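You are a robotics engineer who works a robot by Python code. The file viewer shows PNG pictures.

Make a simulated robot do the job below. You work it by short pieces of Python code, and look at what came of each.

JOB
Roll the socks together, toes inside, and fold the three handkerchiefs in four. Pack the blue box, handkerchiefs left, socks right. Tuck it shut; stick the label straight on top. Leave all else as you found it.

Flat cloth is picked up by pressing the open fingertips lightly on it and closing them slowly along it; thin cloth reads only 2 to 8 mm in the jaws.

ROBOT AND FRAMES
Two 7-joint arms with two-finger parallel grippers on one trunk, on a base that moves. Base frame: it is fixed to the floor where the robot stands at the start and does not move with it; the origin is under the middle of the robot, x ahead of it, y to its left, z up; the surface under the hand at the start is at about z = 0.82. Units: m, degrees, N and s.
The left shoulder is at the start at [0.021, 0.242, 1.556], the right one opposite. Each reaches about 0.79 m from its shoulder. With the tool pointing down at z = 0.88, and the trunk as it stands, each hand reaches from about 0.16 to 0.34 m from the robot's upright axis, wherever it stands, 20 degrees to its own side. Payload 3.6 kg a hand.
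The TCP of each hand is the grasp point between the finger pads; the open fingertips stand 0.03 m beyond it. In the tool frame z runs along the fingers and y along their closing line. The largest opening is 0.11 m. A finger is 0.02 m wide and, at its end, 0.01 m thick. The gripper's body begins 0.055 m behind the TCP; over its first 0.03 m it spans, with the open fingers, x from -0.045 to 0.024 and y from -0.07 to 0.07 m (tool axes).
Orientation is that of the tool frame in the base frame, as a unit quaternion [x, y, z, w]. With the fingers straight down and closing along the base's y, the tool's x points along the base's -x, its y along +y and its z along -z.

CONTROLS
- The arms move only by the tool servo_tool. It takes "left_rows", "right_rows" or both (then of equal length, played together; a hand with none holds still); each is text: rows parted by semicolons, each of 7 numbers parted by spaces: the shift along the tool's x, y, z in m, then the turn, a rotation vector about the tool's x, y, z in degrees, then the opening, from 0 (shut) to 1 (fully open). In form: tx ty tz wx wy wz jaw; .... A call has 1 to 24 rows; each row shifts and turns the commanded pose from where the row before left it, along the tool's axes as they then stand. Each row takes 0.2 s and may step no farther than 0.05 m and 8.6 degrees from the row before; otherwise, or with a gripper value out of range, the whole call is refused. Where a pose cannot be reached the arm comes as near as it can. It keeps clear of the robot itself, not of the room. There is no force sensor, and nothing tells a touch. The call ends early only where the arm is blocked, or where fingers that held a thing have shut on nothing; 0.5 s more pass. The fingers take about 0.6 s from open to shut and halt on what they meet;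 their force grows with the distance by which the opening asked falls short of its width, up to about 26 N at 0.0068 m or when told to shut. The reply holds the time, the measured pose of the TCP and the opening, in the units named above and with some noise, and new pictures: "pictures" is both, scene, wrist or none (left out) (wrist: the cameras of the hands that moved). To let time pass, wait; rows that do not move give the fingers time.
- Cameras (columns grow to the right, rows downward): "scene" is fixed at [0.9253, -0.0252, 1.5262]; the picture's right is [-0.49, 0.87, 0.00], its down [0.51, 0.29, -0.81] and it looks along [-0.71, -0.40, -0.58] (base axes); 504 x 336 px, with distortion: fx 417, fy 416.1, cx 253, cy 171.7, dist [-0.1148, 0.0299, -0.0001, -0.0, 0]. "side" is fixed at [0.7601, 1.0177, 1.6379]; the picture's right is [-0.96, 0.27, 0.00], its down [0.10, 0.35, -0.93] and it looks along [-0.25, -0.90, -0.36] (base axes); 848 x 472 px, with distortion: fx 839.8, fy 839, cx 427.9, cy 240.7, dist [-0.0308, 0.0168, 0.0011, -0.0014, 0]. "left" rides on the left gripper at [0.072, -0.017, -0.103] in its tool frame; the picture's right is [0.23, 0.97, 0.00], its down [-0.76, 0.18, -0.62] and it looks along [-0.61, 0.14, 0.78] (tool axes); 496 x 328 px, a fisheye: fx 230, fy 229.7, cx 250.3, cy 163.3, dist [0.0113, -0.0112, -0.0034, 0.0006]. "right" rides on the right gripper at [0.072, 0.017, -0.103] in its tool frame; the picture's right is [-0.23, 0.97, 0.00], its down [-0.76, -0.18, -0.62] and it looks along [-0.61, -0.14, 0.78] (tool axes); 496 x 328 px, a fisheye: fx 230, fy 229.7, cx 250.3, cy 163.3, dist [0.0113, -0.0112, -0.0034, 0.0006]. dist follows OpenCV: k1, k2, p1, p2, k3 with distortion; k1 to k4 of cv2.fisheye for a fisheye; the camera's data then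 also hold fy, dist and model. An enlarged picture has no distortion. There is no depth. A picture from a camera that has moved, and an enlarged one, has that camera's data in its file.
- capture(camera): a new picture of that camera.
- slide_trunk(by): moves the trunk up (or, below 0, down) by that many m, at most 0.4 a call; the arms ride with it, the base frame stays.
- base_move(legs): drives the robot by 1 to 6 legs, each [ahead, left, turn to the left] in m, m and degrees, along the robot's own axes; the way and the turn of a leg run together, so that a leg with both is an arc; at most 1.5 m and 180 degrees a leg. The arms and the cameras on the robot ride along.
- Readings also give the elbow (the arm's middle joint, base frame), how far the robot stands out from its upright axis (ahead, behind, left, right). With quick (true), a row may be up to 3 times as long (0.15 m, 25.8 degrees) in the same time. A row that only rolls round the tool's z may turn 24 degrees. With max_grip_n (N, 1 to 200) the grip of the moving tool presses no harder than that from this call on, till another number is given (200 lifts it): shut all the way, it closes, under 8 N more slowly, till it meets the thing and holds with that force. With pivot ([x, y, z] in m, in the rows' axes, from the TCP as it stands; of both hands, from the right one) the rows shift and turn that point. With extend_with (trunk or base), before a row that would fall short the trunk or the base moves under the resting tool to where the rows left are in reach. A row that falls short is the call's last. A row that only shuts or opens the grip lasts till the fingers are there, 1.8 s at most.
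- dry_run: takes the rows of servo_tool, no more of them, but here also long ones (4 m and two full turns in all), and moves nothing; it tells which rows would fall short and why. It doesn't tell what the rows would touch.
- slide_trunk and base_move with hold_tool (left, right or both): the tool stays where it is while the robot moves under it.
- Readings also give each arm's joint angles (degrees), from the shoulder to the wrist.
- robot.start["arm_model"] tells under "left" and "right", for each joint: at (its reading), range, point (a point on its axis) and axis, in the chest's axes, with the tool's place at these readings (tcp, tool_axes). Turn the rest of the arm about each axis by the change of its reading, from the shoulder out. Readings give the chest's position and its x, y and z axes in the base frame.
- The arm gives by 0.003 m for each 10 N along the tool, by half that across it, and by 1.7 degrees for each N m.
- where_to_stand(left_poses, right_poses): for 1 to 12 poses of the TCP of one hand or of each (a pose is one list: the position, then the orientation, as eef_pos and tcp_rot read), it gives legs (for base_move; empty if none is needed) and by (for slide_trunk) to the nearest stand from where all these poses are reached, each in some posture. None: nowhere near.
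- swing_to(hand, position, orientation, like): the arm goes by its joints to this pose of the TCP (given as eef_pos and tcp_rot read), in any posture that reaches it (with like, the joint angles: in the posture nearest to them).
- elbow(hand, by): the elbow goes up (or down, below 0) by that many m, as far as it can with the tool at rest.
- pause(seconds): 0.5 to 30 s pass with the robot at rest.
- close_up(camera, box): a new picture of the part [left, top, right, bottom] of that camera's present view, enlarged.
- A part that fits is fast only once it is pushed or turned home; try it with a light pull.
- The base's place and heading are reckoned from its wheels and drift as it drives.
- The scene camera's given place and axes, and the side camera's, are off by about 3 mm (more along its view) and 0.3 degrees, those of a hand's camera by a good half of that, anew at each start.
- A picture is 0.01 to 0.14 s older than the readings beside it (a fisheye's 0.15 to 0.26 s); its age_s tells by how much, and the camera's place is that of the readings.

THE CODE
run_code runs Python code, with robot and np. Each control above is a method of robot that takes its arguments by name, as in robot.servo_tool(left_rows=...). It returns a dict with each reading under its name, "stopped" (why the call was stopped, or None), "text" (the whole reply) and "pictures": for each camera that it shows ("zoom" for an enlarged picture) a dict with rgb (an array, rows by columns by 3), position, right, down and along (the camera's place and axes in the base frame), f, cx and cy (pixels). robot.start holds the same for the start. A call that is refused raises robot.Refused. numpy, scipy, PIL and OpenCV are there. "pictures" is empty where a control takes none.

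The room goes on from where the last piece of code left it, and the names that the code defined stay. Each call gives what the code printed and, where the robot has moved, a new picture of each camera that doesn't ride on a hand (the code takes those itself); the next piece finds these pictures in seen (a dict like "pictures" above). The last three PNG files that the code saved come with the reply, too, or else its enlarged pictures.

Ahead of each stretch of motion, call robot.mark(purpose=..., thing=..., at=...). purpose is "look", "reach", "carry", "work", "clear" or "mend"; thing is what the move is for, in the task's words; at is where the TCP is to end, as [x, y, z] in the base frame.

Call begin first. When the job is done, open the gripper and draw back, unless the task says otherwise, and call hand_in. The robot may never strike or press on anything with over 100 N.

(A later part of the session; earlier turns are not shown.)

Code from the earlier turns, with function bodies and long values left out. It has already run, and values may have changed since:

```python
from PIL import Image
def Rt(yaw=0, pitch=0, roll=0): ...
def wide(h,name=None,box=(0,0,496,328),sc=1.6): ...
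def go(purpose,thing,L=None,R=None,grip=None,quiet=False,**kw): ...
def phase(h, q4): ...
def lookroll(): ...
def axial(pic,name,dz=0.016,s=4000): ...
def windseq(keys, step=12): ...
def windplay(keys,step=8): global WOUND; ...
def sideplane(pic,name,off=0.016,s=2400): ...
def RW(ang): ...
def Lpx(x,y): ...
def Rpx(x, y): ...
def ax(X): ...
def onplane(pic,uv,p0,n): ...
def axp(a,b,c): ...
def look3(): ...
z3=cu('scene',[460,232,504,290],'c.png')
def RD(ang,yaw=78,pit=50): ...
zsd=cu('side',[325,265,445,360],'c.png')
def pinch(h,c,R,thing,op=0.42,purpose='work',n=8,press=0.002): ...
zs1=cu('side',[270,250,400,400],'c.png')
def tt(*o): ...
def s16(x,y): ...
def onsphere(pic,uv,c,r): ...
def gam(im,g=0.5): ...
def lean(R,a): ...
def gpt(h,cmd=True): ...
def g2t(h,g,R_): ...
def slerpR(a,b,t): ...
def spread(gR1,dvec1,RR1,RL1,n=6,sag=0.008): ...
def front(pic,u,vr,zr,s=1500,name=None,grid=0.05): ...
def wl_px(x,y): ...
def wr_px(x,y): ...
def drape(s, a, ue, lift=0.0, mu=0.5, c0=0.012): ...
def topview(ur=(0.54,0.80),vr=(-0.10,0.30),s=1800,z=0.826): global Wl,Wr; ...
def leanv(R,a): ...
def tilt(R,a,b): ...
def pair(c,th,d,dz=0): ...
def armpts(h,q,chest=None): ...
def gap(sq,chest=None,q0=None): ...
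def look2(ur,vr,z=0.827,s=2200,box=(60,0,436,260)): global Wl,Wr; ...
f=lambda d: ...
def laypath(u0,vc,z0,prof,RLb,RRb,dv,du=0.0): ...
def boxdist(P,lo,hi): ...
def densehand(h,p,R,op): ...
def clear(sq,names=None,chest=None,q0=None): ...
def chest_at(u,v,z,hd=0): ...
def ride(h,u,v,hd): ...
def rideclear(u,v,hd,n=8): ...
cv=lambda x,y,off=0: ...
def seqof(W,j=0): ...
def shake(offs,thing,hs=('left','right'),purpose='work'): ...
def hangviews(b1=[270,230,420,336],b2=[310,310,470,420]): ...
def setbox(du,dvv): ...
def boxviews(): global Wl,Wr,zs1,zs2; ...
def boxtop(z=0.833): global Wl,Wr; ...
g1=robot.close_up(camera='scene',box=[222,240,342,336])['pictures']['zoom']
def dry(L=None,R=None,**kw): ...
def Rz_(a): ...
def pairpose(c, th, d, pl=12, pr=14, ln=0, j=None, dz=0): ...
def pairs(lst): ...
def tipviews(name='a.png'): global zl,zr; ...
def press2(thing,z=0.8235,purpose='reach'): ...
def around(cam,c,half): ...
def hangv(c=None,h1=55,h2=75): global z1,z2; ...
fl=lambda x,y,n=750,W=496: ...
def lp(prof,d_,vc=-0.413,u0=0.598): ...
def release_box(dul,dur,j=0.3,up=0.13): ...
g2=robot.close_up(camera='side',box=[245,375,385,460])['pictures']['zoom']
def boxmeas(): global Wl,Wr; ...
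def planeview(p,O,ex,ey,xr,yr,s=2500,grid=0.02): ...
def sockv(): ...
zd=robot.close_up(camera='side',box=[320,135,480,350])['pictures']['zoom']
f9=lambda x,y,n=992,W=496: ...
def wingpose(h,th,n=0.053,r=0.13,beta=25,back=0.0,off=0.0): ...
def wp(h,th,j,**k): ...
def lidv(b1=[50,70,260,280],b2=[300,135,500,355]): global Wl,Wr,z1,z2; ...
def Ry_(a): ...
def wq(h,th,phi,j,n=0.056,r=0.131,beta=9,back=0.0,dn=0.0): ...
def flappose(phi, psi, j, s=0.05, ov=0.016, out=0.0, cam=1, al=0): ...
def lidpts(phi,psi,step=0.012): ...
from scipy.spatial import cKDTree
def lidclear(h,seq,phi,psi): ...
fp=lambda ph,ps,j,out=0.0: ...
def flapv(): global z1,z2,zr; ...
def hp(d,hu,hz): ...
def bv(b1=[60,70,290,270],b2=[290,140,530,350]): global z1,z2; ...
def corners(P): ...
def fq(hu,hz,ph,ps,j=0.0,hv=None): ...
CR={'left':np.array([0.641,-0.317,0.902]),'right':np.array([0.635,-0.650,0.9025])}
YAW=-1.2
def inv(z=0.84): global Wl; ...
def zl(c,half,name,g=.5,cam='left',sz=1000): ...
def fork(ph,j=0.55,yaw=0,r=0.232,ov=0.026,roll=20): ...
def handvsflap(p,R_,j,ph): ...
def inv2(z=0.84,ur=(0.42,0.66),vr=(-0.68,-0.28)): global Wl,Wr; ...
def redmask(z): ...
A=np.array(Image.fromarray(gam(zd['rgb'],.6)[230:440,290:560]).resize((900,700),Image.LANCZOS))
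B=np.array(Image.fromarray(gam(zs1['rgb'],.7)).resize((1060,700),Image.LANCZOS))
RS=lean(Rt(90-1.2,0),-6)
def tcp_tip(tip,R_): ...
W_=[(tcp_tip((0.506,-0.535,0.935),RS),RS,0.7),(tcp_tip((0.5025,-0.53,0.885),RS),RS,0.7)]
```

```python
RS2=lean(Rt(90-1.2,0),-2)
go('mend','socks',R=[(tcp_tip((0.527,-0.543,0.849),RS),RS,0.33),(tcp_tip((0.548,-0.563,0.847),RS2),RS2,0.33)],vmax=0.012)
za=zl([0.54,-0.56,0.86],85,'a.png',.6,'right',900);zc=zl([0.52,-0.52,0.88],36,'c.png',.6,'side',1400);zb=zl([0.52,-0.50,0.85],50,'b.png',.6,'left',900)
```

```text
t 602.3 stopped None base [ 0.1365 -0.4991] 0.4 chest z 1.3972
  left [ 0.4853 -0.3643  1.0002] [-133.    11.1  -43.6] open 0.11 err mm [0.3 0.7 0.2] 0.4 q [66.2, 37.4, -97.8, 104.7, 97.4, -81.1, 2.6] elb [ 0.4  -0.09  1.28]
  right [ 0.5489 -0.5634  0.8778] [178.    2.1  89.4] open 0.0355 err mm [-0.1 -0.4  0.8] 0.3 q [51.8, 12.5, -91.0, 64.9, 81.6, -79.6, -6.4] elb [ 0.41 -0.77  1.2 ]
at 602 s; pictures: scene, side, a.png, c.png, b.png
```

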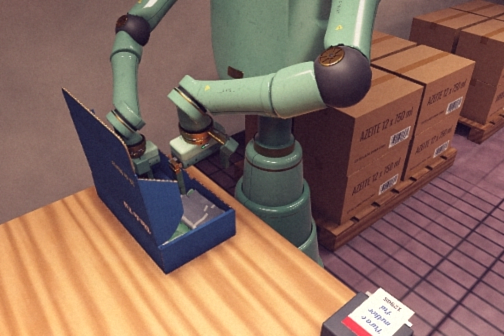

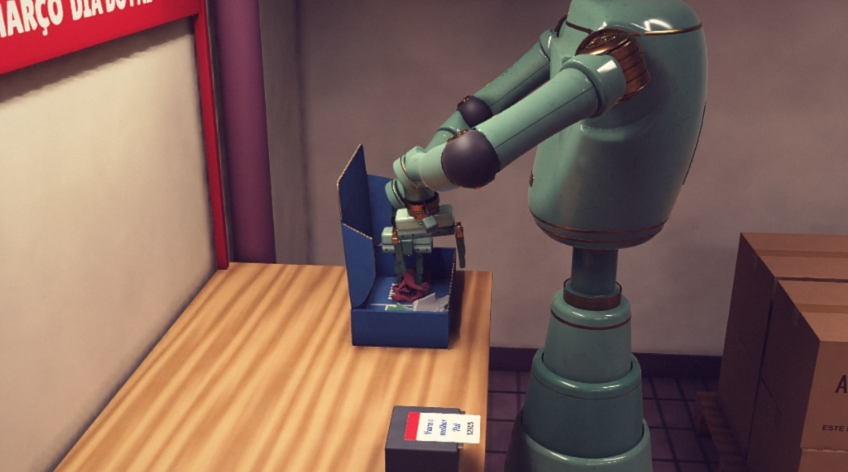

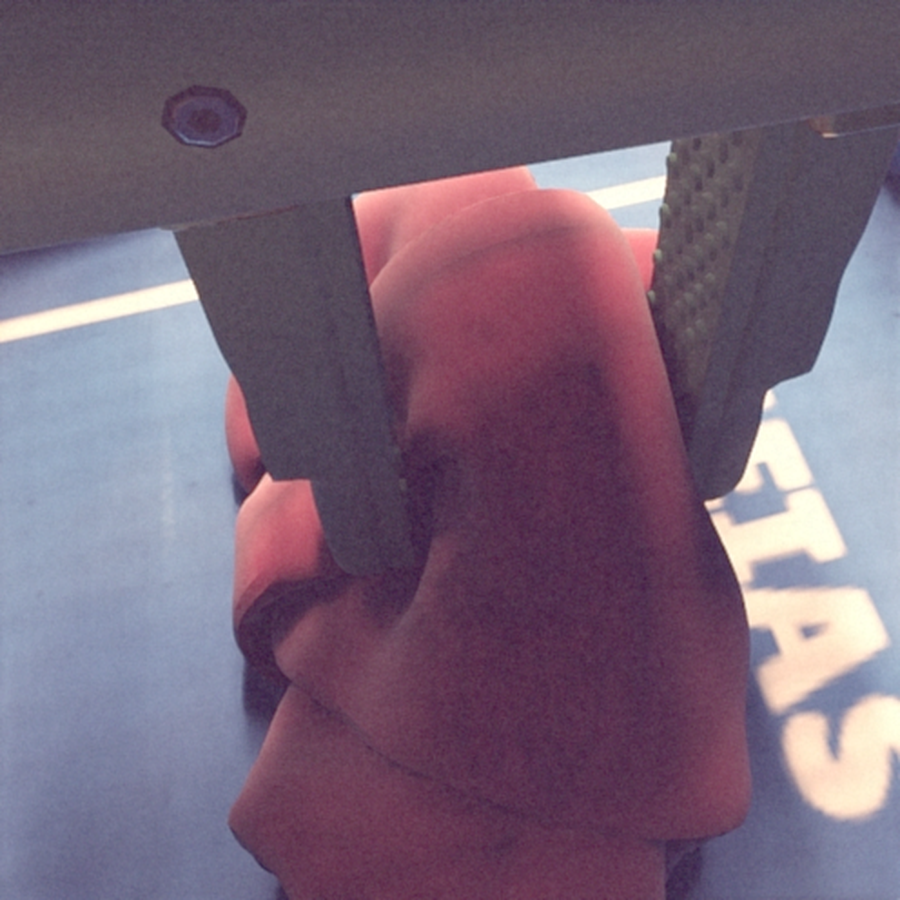

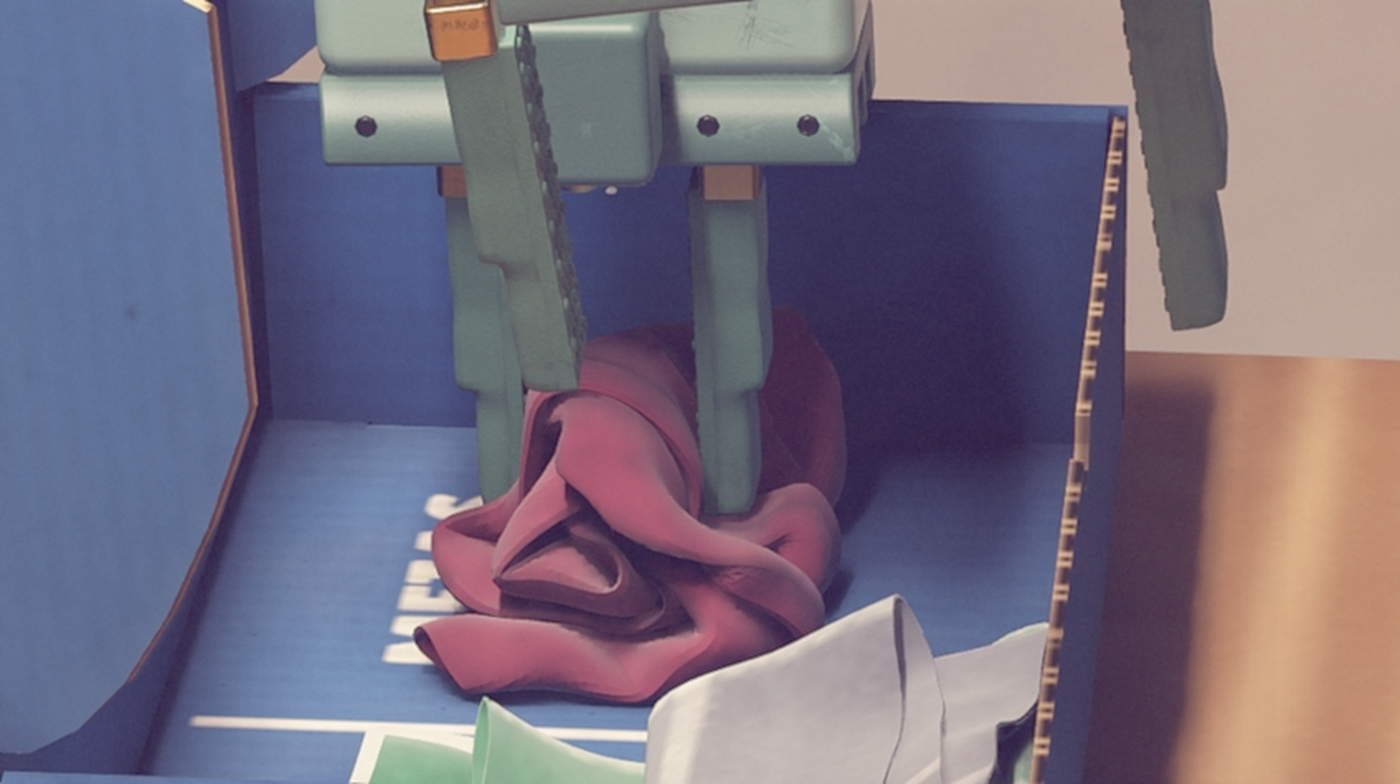

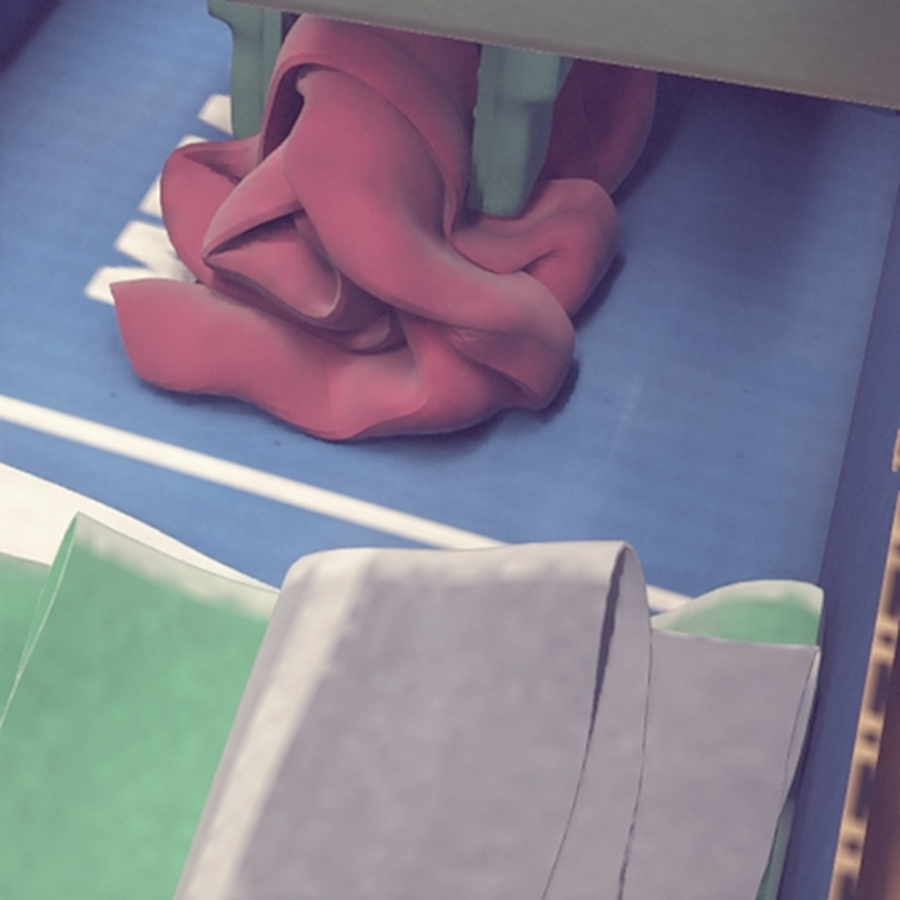

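```python
RR1=Rt(90,18)
go('mend','socks',R=[(tcp_tip((0.548,-0.563,0.848),RS2),RS2,0.65)],n=3,ease=False,grip=200,quiet=True)
go('mend','handkerchiefs',R=[(tcp_tip((0.545,-0.56,0.90),RS2),RS2,0.7),(tcp_tip((0.515,-0.51,0.925),RR1),RR1,0.9)],vmax=0.03)
za=zl([0.51,-0.47,0.845],55,'a.png',.6,'right',1200);zb=zl([0.54,-0.55,0.85],40,'b.png',.6,'left',900)
```

```text
t 610.3 stopped None base [ 0.1365 -0.4991] 0.4 chest z 1.3971
  left [ 0.4854 -0.3644  1.0001] [-133.    11.1  -43.6] open 0.11 err mm [0.4 0.6 0.1] 0.4 q [66.2, 37.4, -97.8, 104.7, 97.4, -81.1, 2.6] elb [ 0.4  -0.09  1.28]
  right [ 0.5153 -0.519   0.9541] [89.5 18.2 -0.1] open 0.0985 err mm [0.3 0.3 0.6] 0.4 q [51.0, 23.4, -85.2, 90.9, 79.7, -73.4, -1.5] elb [ 0.4  -0.83  1.2 ]
at 610 s; pictures: scene, side, a.png, b.png
```

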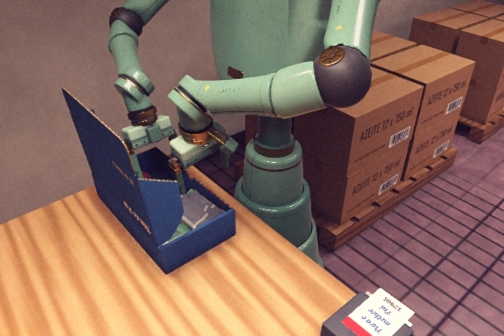

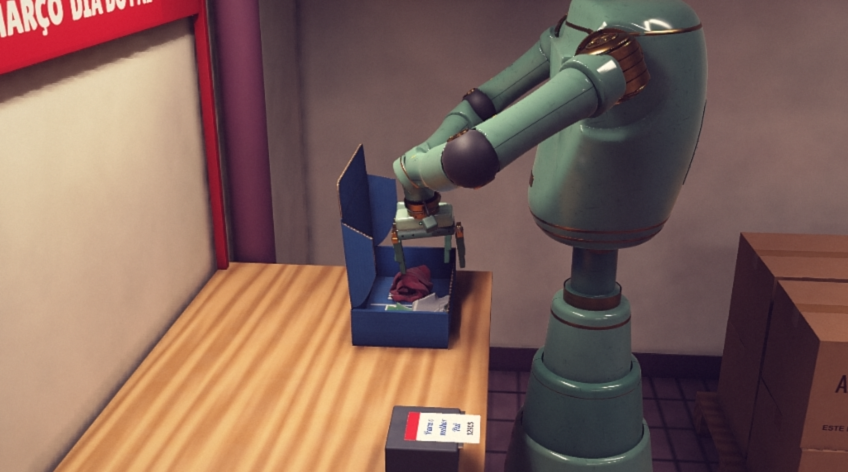

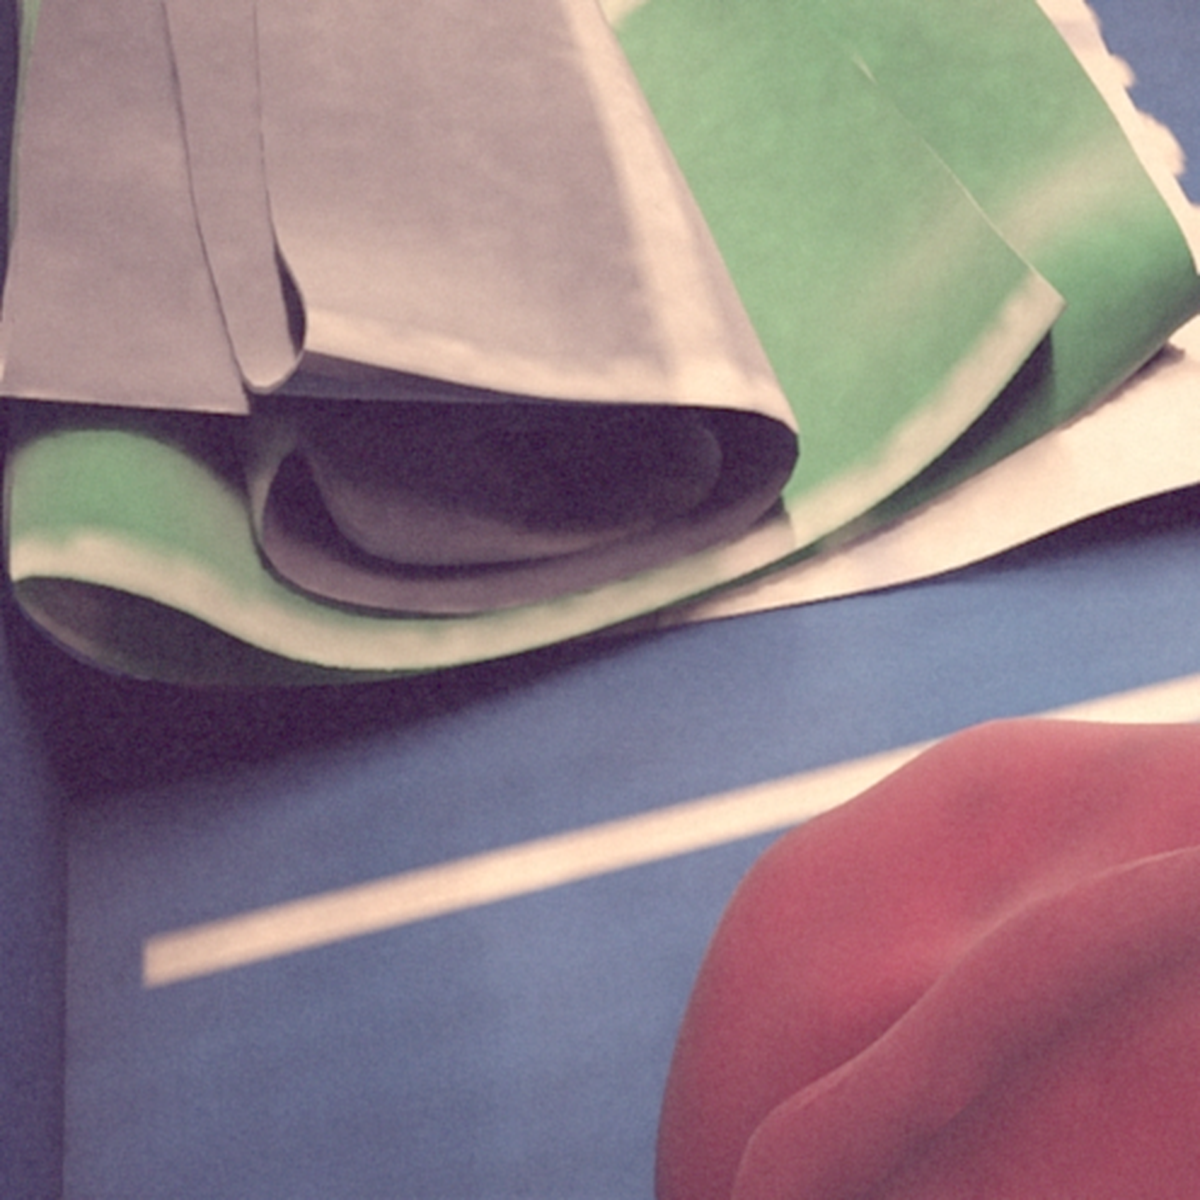

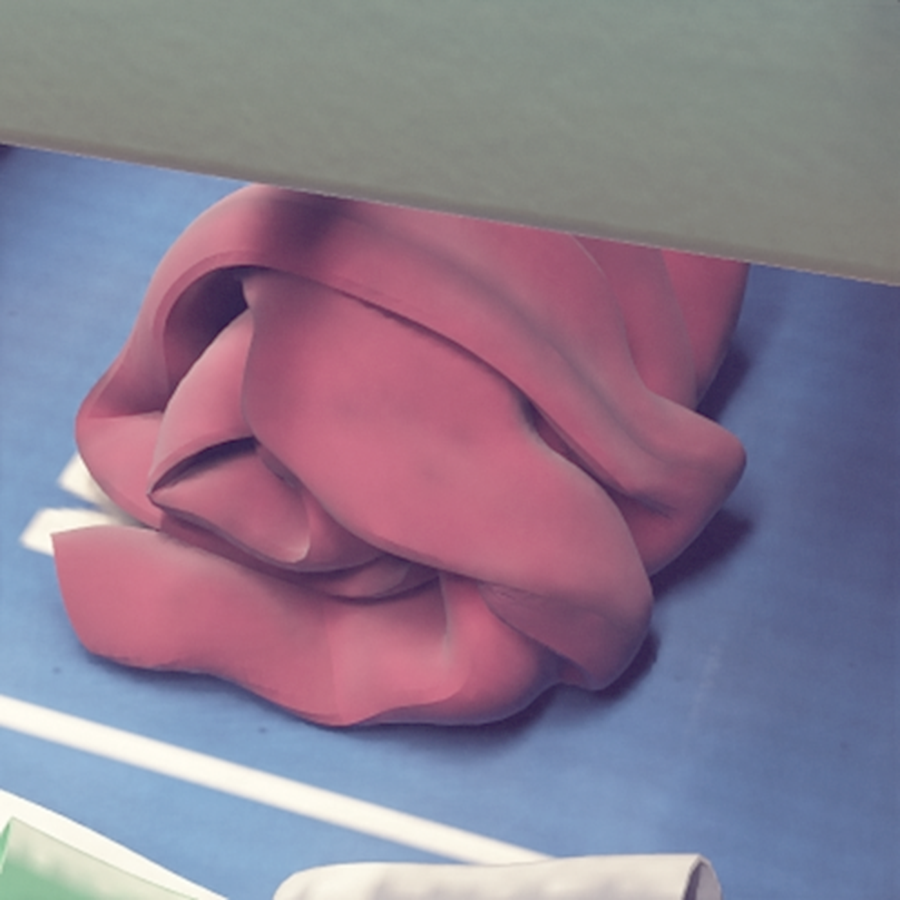

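```python
za=zl([0.575,-0.455,0.835],32,'a.png',.9,'right',1100);zb=zl([0.56,-0.35,0.835],36,'b.png',.9,'left',1100);zc=zl([0.575,-0.44,0.835],30,'c.png',.9,'left',1100)
```

```text
at 610 s; pictures: a.png, b.png, c.png
```

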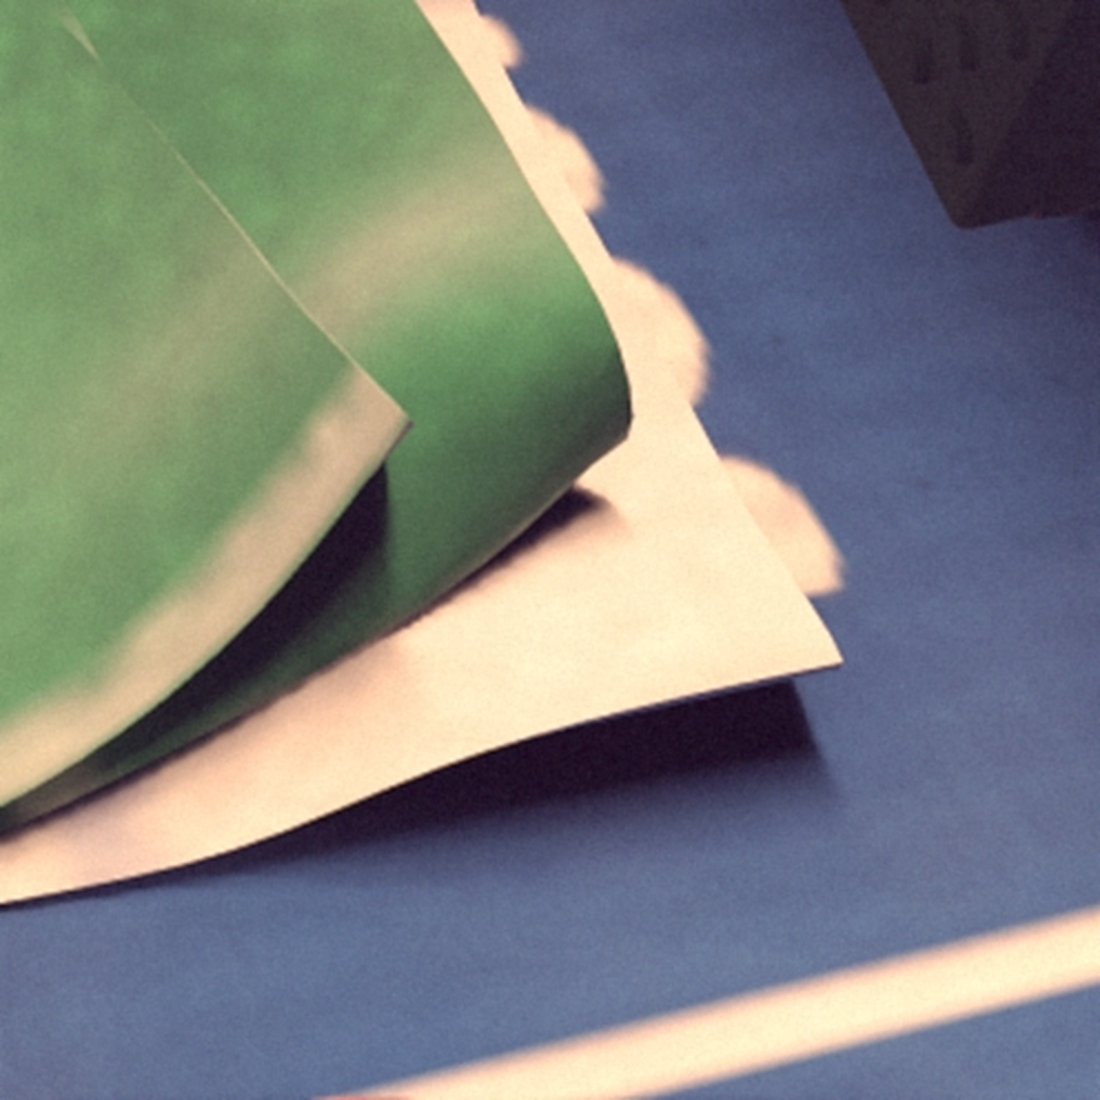

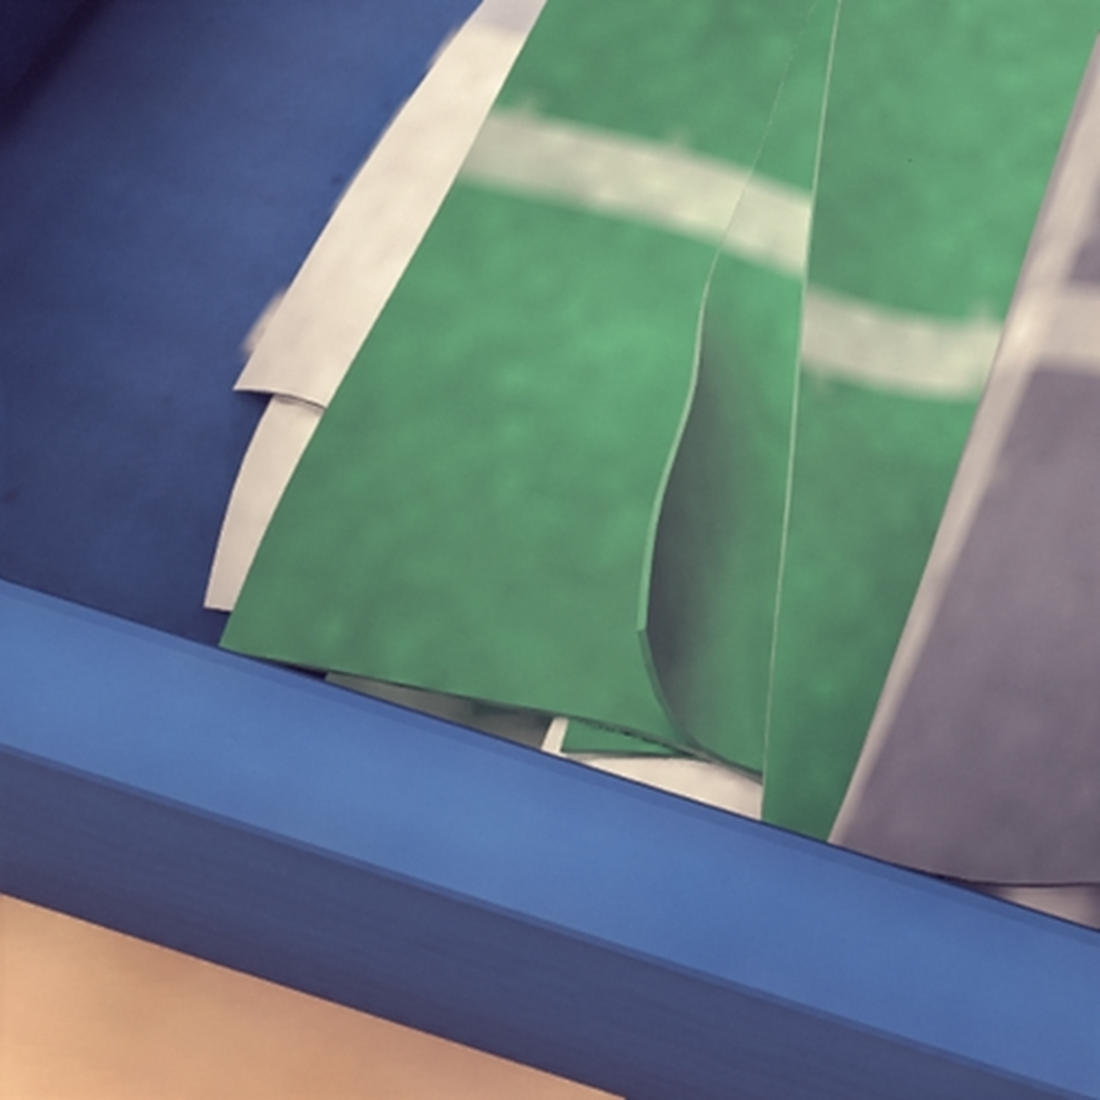

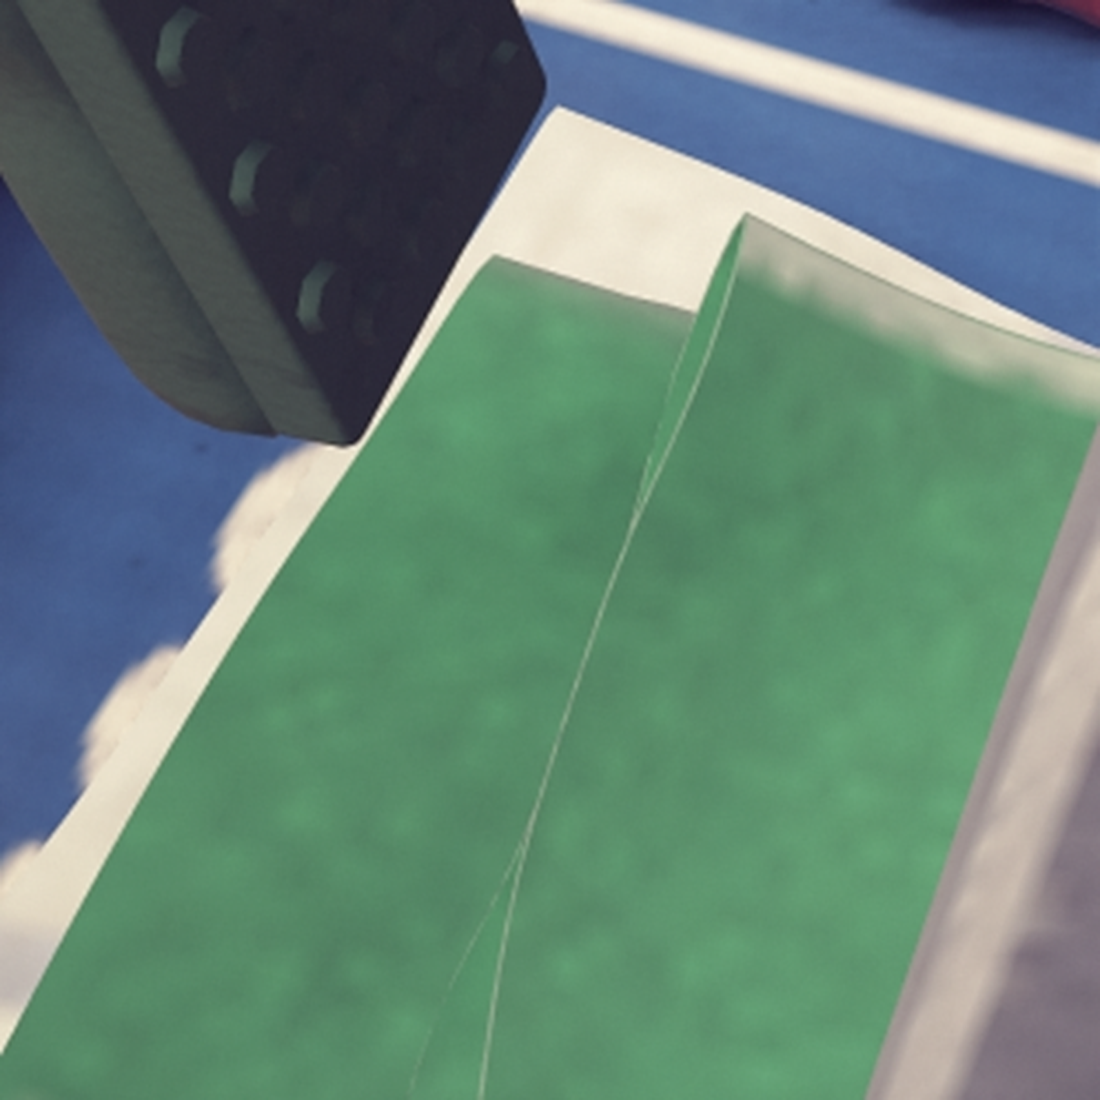

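```python
za=zl([0.51,-0.40,0.85],62,'a.png',.7,'right',1240);zb=zl([0.51,-0.40,0.85],62,'b.png',.7,'left',1240);print(za['rgb'].shape,zb['rgb'].shape)
```

```text
(496, 496, 3) (496, 496, 3)
at 610 s; pictures: a.png, b.png
```

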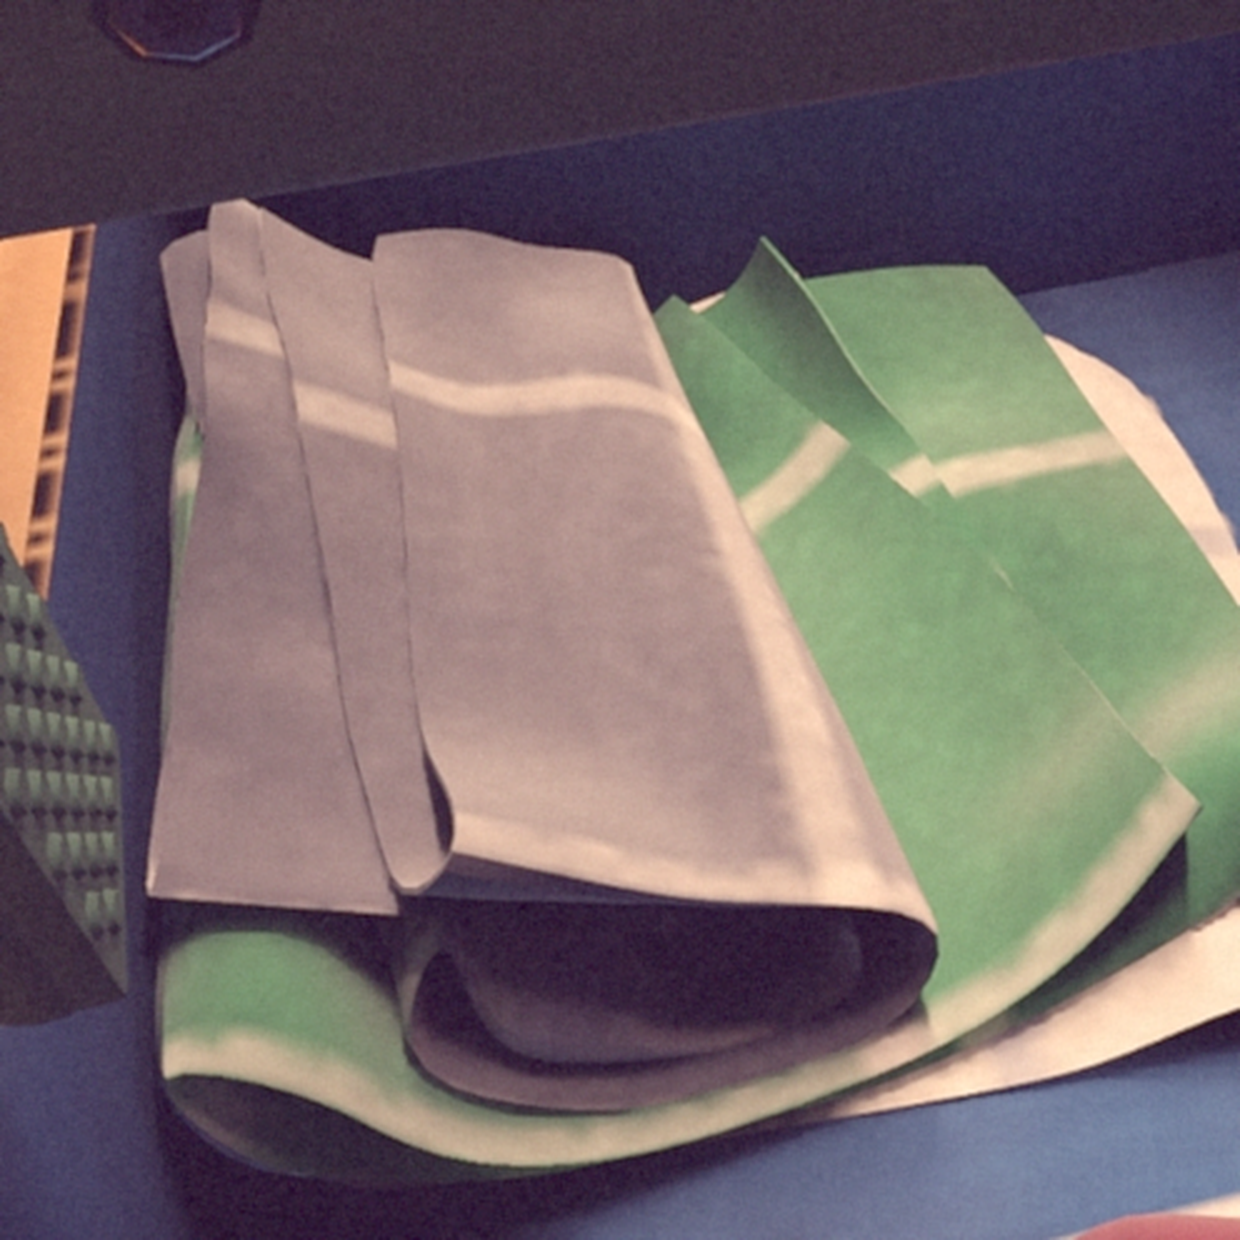

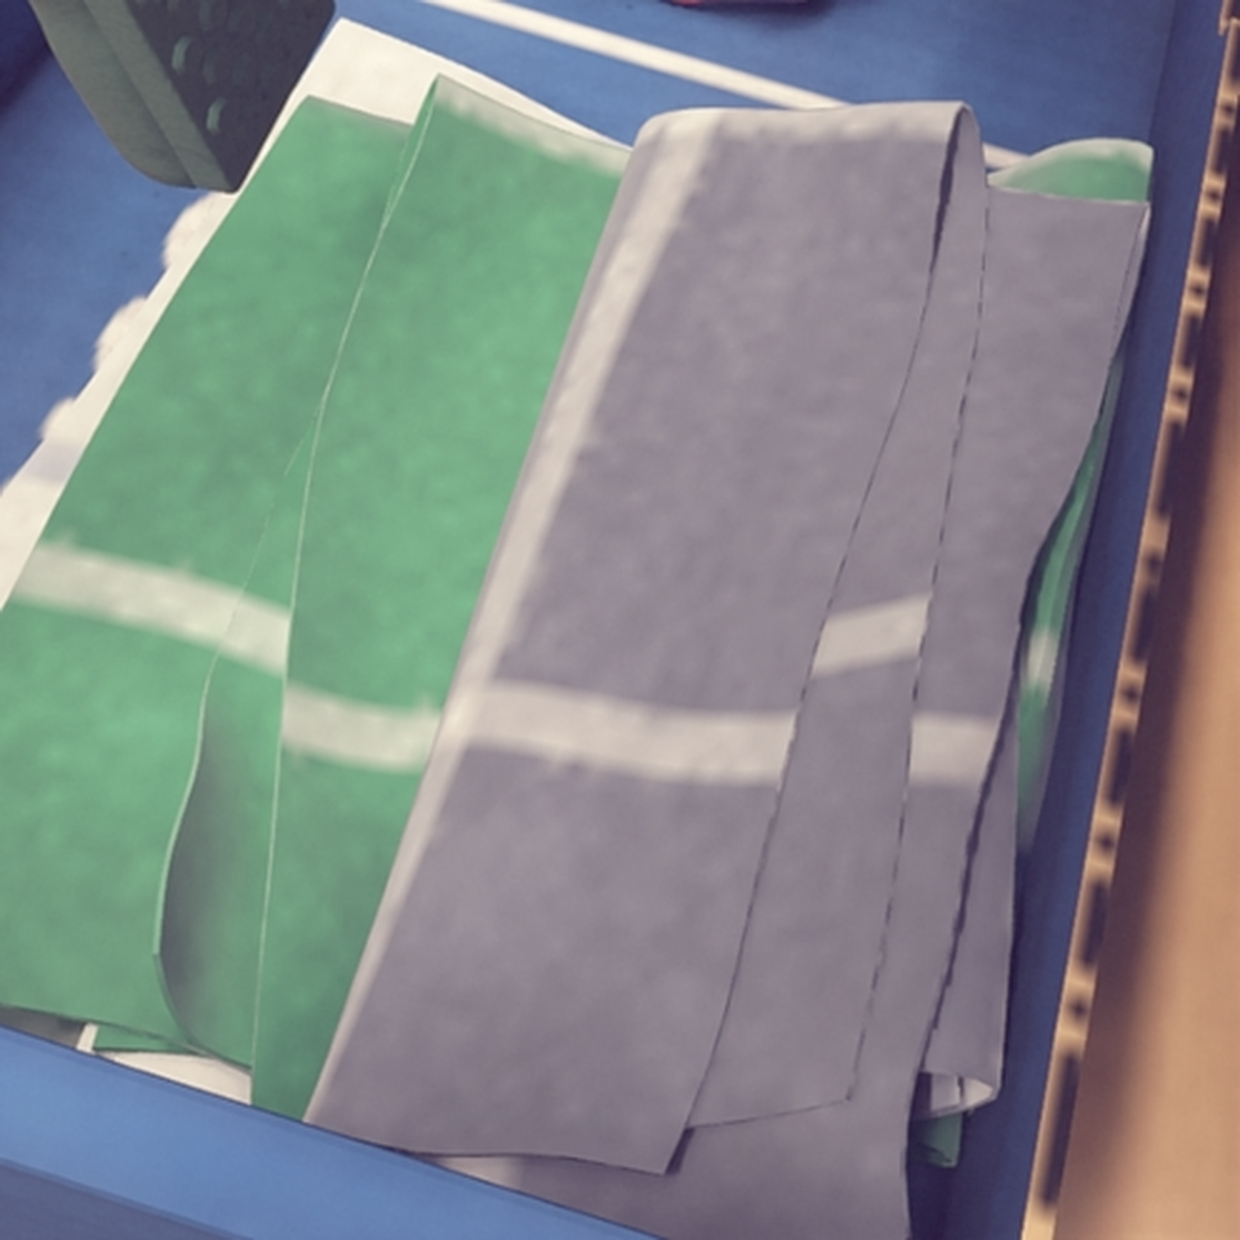

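```python
def fl(x,y,n=1240): return np.array([495.5-x*496/n,495.5-y*496/n])
def tri2(P,n=1240):
    out={}
    for k,(a,b) in P.items():
        out[k],e=tt((za,fl(*a,n)),(zb,fl(*b,n)));print(k,np.round(out[k],4),e)
    return out
X=tri2({'L1 corner':((376,238),(668,1173)),'L2 corner':((261,210),(851,1098)),'L1 stripe':((390,376),(787,748)),'L2 stripe':((296,400),(925,626)),'L3 stripe':((208,320),(990,750)),
'L1 right':((452,852),(958,104)),'L3 right':((149,893),(1149,203)),'cross':((668,410),(460,705)),'g4 right':((1200,808),(438,74)),'g3 corner':((765,237),(157,955)),'g4 stripe':((836,432),(284,715)),'g2 stripe':((1117,442),(20,575)),'gtip':((163,1075),(1150,146))})
```

```text
L1 corner [ 0.4834 -0.3246  0.867 ] [0.0009, 0.0009]
L2 corner [ 0.4681 -0.3328  0.8794] [0.0007, 0.0007]
L1 stripe [ 0.4838 -0.368   0.8692] [0.0012, 0.0012]
L2 stripe [ 0.4722 -0.3832  0.8777] [0.0011, 0.0011]
L3 stripe [ 0.462  -0.3688  0.8833] [0.001, 0.001]
L1 right [ 0.486  -0.4655  0.875 ] [0.0019, 0.0019]
L3 right [ 0.455  -0.4598  0.8723] [0.0013, 0.0013]
cross [ 0.5227 -0.367   0.8547] [0.0026, 0.0026]
g4 right [ 0.5674 -0.4601  0.8521] [0.0021, 0.0021]
g3 corner [ 0.5434 -0.3309  0.8589] [0.0009, 0.0009]
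g4 stripe [ 0.5465 -0.3639  0.8426] [0.0013, 0.0013]
g2 stripe [ 0.5884 -0.3725  0.8374] [0.0016, 0.0016]
gtip [ 0.4555 -0.4768  0.8653] [0.0016, 0.0016]
at 610 s; pictures: none, as the robot has not moved
```

```python
def two(cu,cz,j,ln,vl=-0.36,vr=-0.447,pl=6,pr=17,dul=0,dzl=0,yaw=-1.2):
    Ra=Rz_(yaw)@lean(Rt(-90,pl),ln);Rb=Rz_(yaw)@lean(Rt(90,pr),ln)
    return (tcp_tip((cu+dul,vl,cz+dzl),Ra),Ra,j),(tcp_tip((cu,vr,cz),Rb),Rb,j)
def twos(lst):
    P=[two(*a[:4],**(a[4] if len(a)>4 else {})) for a in lst];return dict(L=[p[0] for p in P],R=[p[1] for p in P])
def boxpts(phi=-6,wing=70):
    P=[]
    for t in np.linspace(0,1,34):
        h0=CR['right']*(1-t)+CR['left']*t;M=Rz_(YAW)@Ry_(-phi)
        P+=[h0+M@[0,0,r] for r in np.arange(0,0.261,0.01)]+[h0+Rz_(YAW)@[x,0,z] for z in np.arange(-0.075,0.005,0.008) for x in(0,-0.191)]
        if t in(0,1):
            sg=-1 if t==0 else 1;w=np.radians(wing)
            P+=[h0+M@[-n*np.sin(w),sg*n*np.cos(w),r] for n in np.linspace(0,0.072,9) for r in np.arange(0.005+0.09*(1-np.sqrt(max(0,1-(n/0.073)**2))),0.184-0.39*n+0.001,0.008)]
            P+=[h0+Rz_(YAW)@[-x,sg*y,z] for x in np.arange(0,0.193,0.008) for z in np.arange(-0.075,0.005,0.008) for y in(0.001,0.011)]
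    return np.array(P)
BT=cKDTree(boxpts())
def bclear(sq):
    for h,s in sq.items(): print(h,np.round([BT.query(densehand(h,p,R_,j*0.11))[0].min() for p,R_,j in s],3))
A=twos([(0.515,0.905,0.86,-12,dict(dul=0.002)),(0.5115,0.859,0.86,-12,dict(dul=0.002))])
B=twos([(0.5345,0.854,0.45,-12),(0.557,0.85,0.0,-12)])
sq=dry(L=A['L']+B['L'],R=A['R']+B['R'],vmax=0.025);gap(sq);bclear(sq)
```

```text
every row is in reach
gaps arm-arm, arm-hand, hand-hand [0.051 0.052 0.031] [6 6 4]
left [0.047 0.039 0.028 0.022 0.017 0.007 0.009 0.002 0.002]
right [0.026 0.027 0.027 0.023 0.011 0.006 0.026 0.004 0.004]
at 610 s; pictures: scene, side
```

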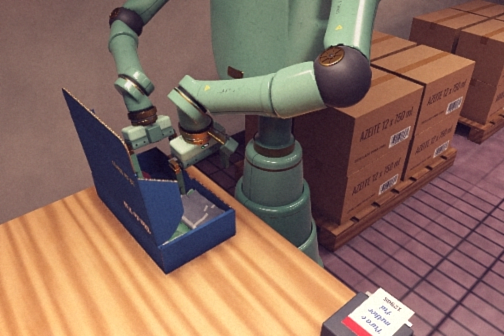

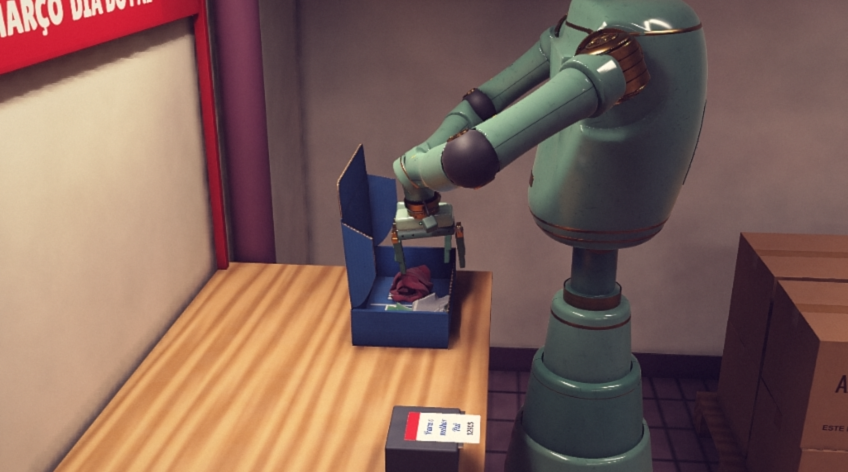

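```python
B=twos([(0.5345,0.8535,0.45,-5),(0.557,0.85,0.0,10)])
sq=dry(L=A['L']+B['L'],R=A['R']+B['R'],vmax=0.025);bclear(sq)
go('mend','grey handkerchief',**A,vmax=0.025)
def hv(c,half=70,g=.65):
    global za,zb
    za=zl(c,half,None,g,'right');zb=zl(c,half,None,g,'left')
    Image.fromarray(np.hstack([np.array(Image.fromarray(gam(z['rgb'],g)[::-1,::-1]).resize((992,992),Image.LANCZOS)) for z in(zb,za)])).save('a.png')
hv([0.51,-0.405,0.855],90)
```

```text
every row is in reach
left [0.047 0.039 0.028 0.022 0.015 0.007 0.015 0.018 0.02  0.022]
right [0.026 0.028 0.027 0.022 0.01  0.005 0.032 0.027 0.027 0.029]
t 612.0 stopped None base [ 0.1365 -0.4991] 0.4 chest z 1.3972
  left [ 0.5199 -0.356   0.888 ] [-154.8   13.6  -64. ] open 0.0948 err mm [ 0.2  0.9 -0.2] 0.3 q [55.7, 25.1, -96.3, 72.6, 98.8, -75.8, -20.2] elb [ 0.4  -0.15  1.22]
  right [ 0.5177 -0.4556  0.8876] [121.9  20.7  34.9] open 0.0956 err mm [0.4 0.3 0.5] 0.4 q [47.6, 3.4, -83.4, 56.7, 91.5, -73.0, -16.9] elb [ 0.4  -0.73  1.18]
at 612 s; pictures: scene, side, a.png
```

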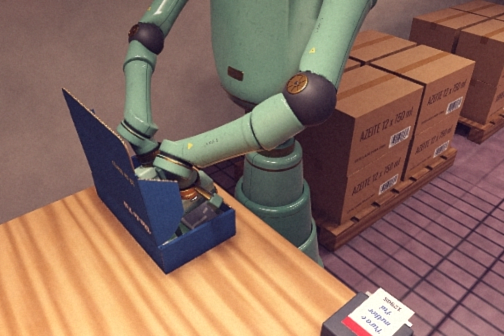

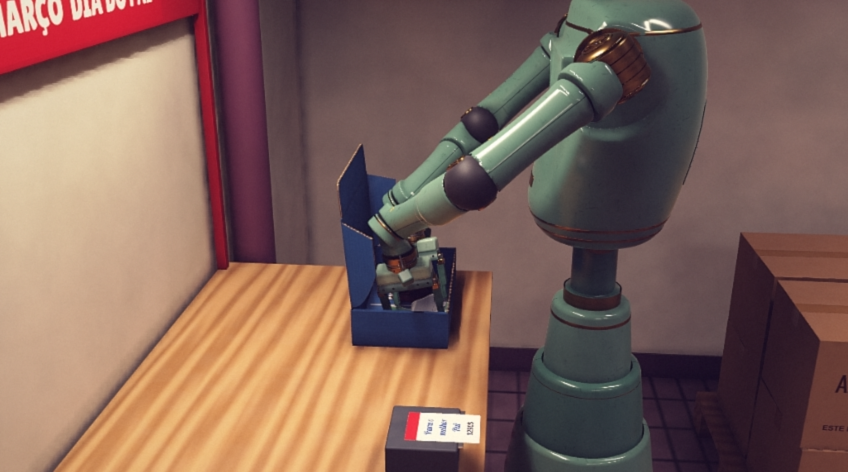

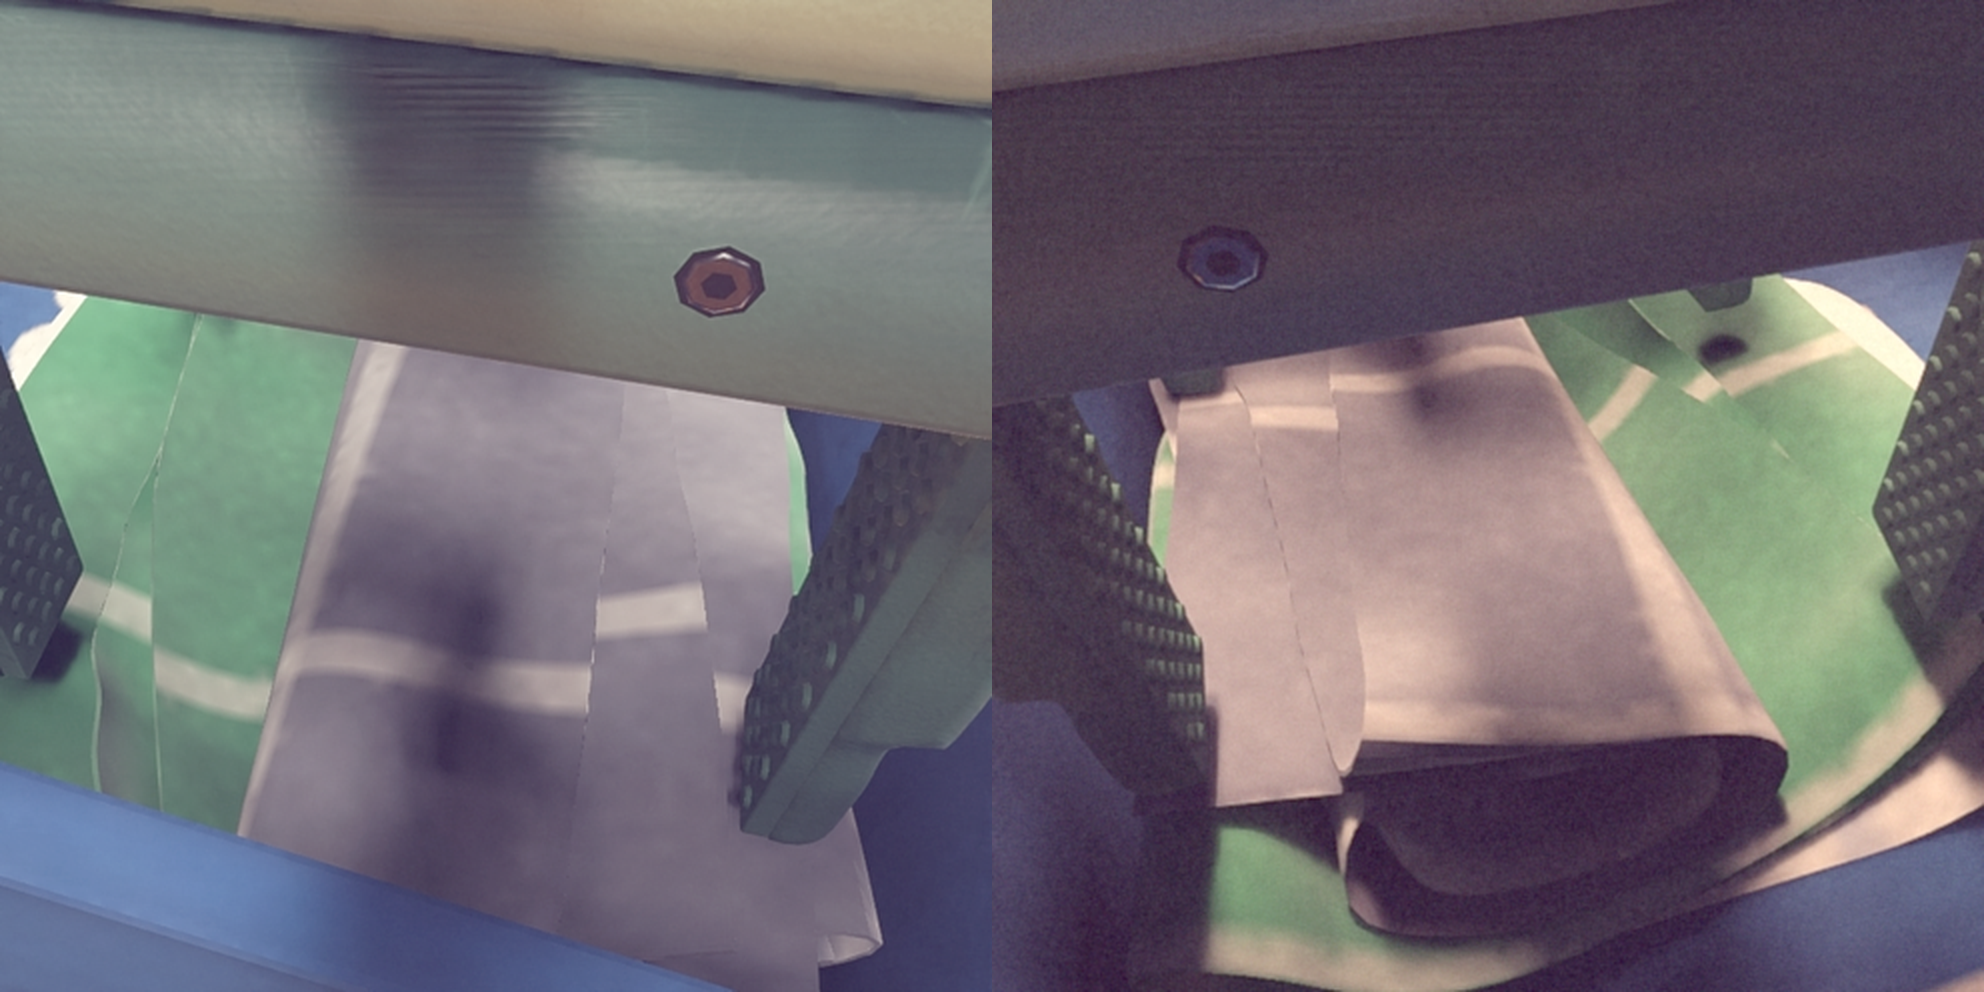

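```python
go('mend','grey handkerchief',L=B['L'][:1],R=B['R'][:1],n=7,ease=False)
def hv2(box=(130,0,380,190),g=.65):
    global za,zb
    zb=wide('left',box=box);za=wide('right',box=(500-box[2],box[1],500-box[0],box[3]))
    Image.fromarray(np.hstack([np.array(Image.fromarray(gam(z['rgb'],g)[::-1,::-1]).resize((992,992),Image.LANCZOS)) for z in(zb,za)])).save('a.png')
hv2()
```

```text
t 613.9 stopped None base [ 0.1365 -0.4991] 0.4 chest z 1.3972
  left [ 0.5374 -0.3565  0.8833] [-130.7    7.7  -39.5] open 0.0498 err mm [0.3 0.4 0.1] 0.2 q [55.2, 25.7, -96.3, 74.2, 89.4, -70.2, -18.6] elb [ 0.4  -0.14  1.22]
  right [ 0.5376 -0.4555  0.883 ] [104.1  17.6  16.5] open 0.0496 err mm [0.8 0.3 0.9] 0.4 q [47.8, 3.2, -84.3, 56.5, 84.1, -67.7, -17.0] elb [ 0.4  -0.72  1.18]
at 614 s; pictures: scene, side, a.png
```

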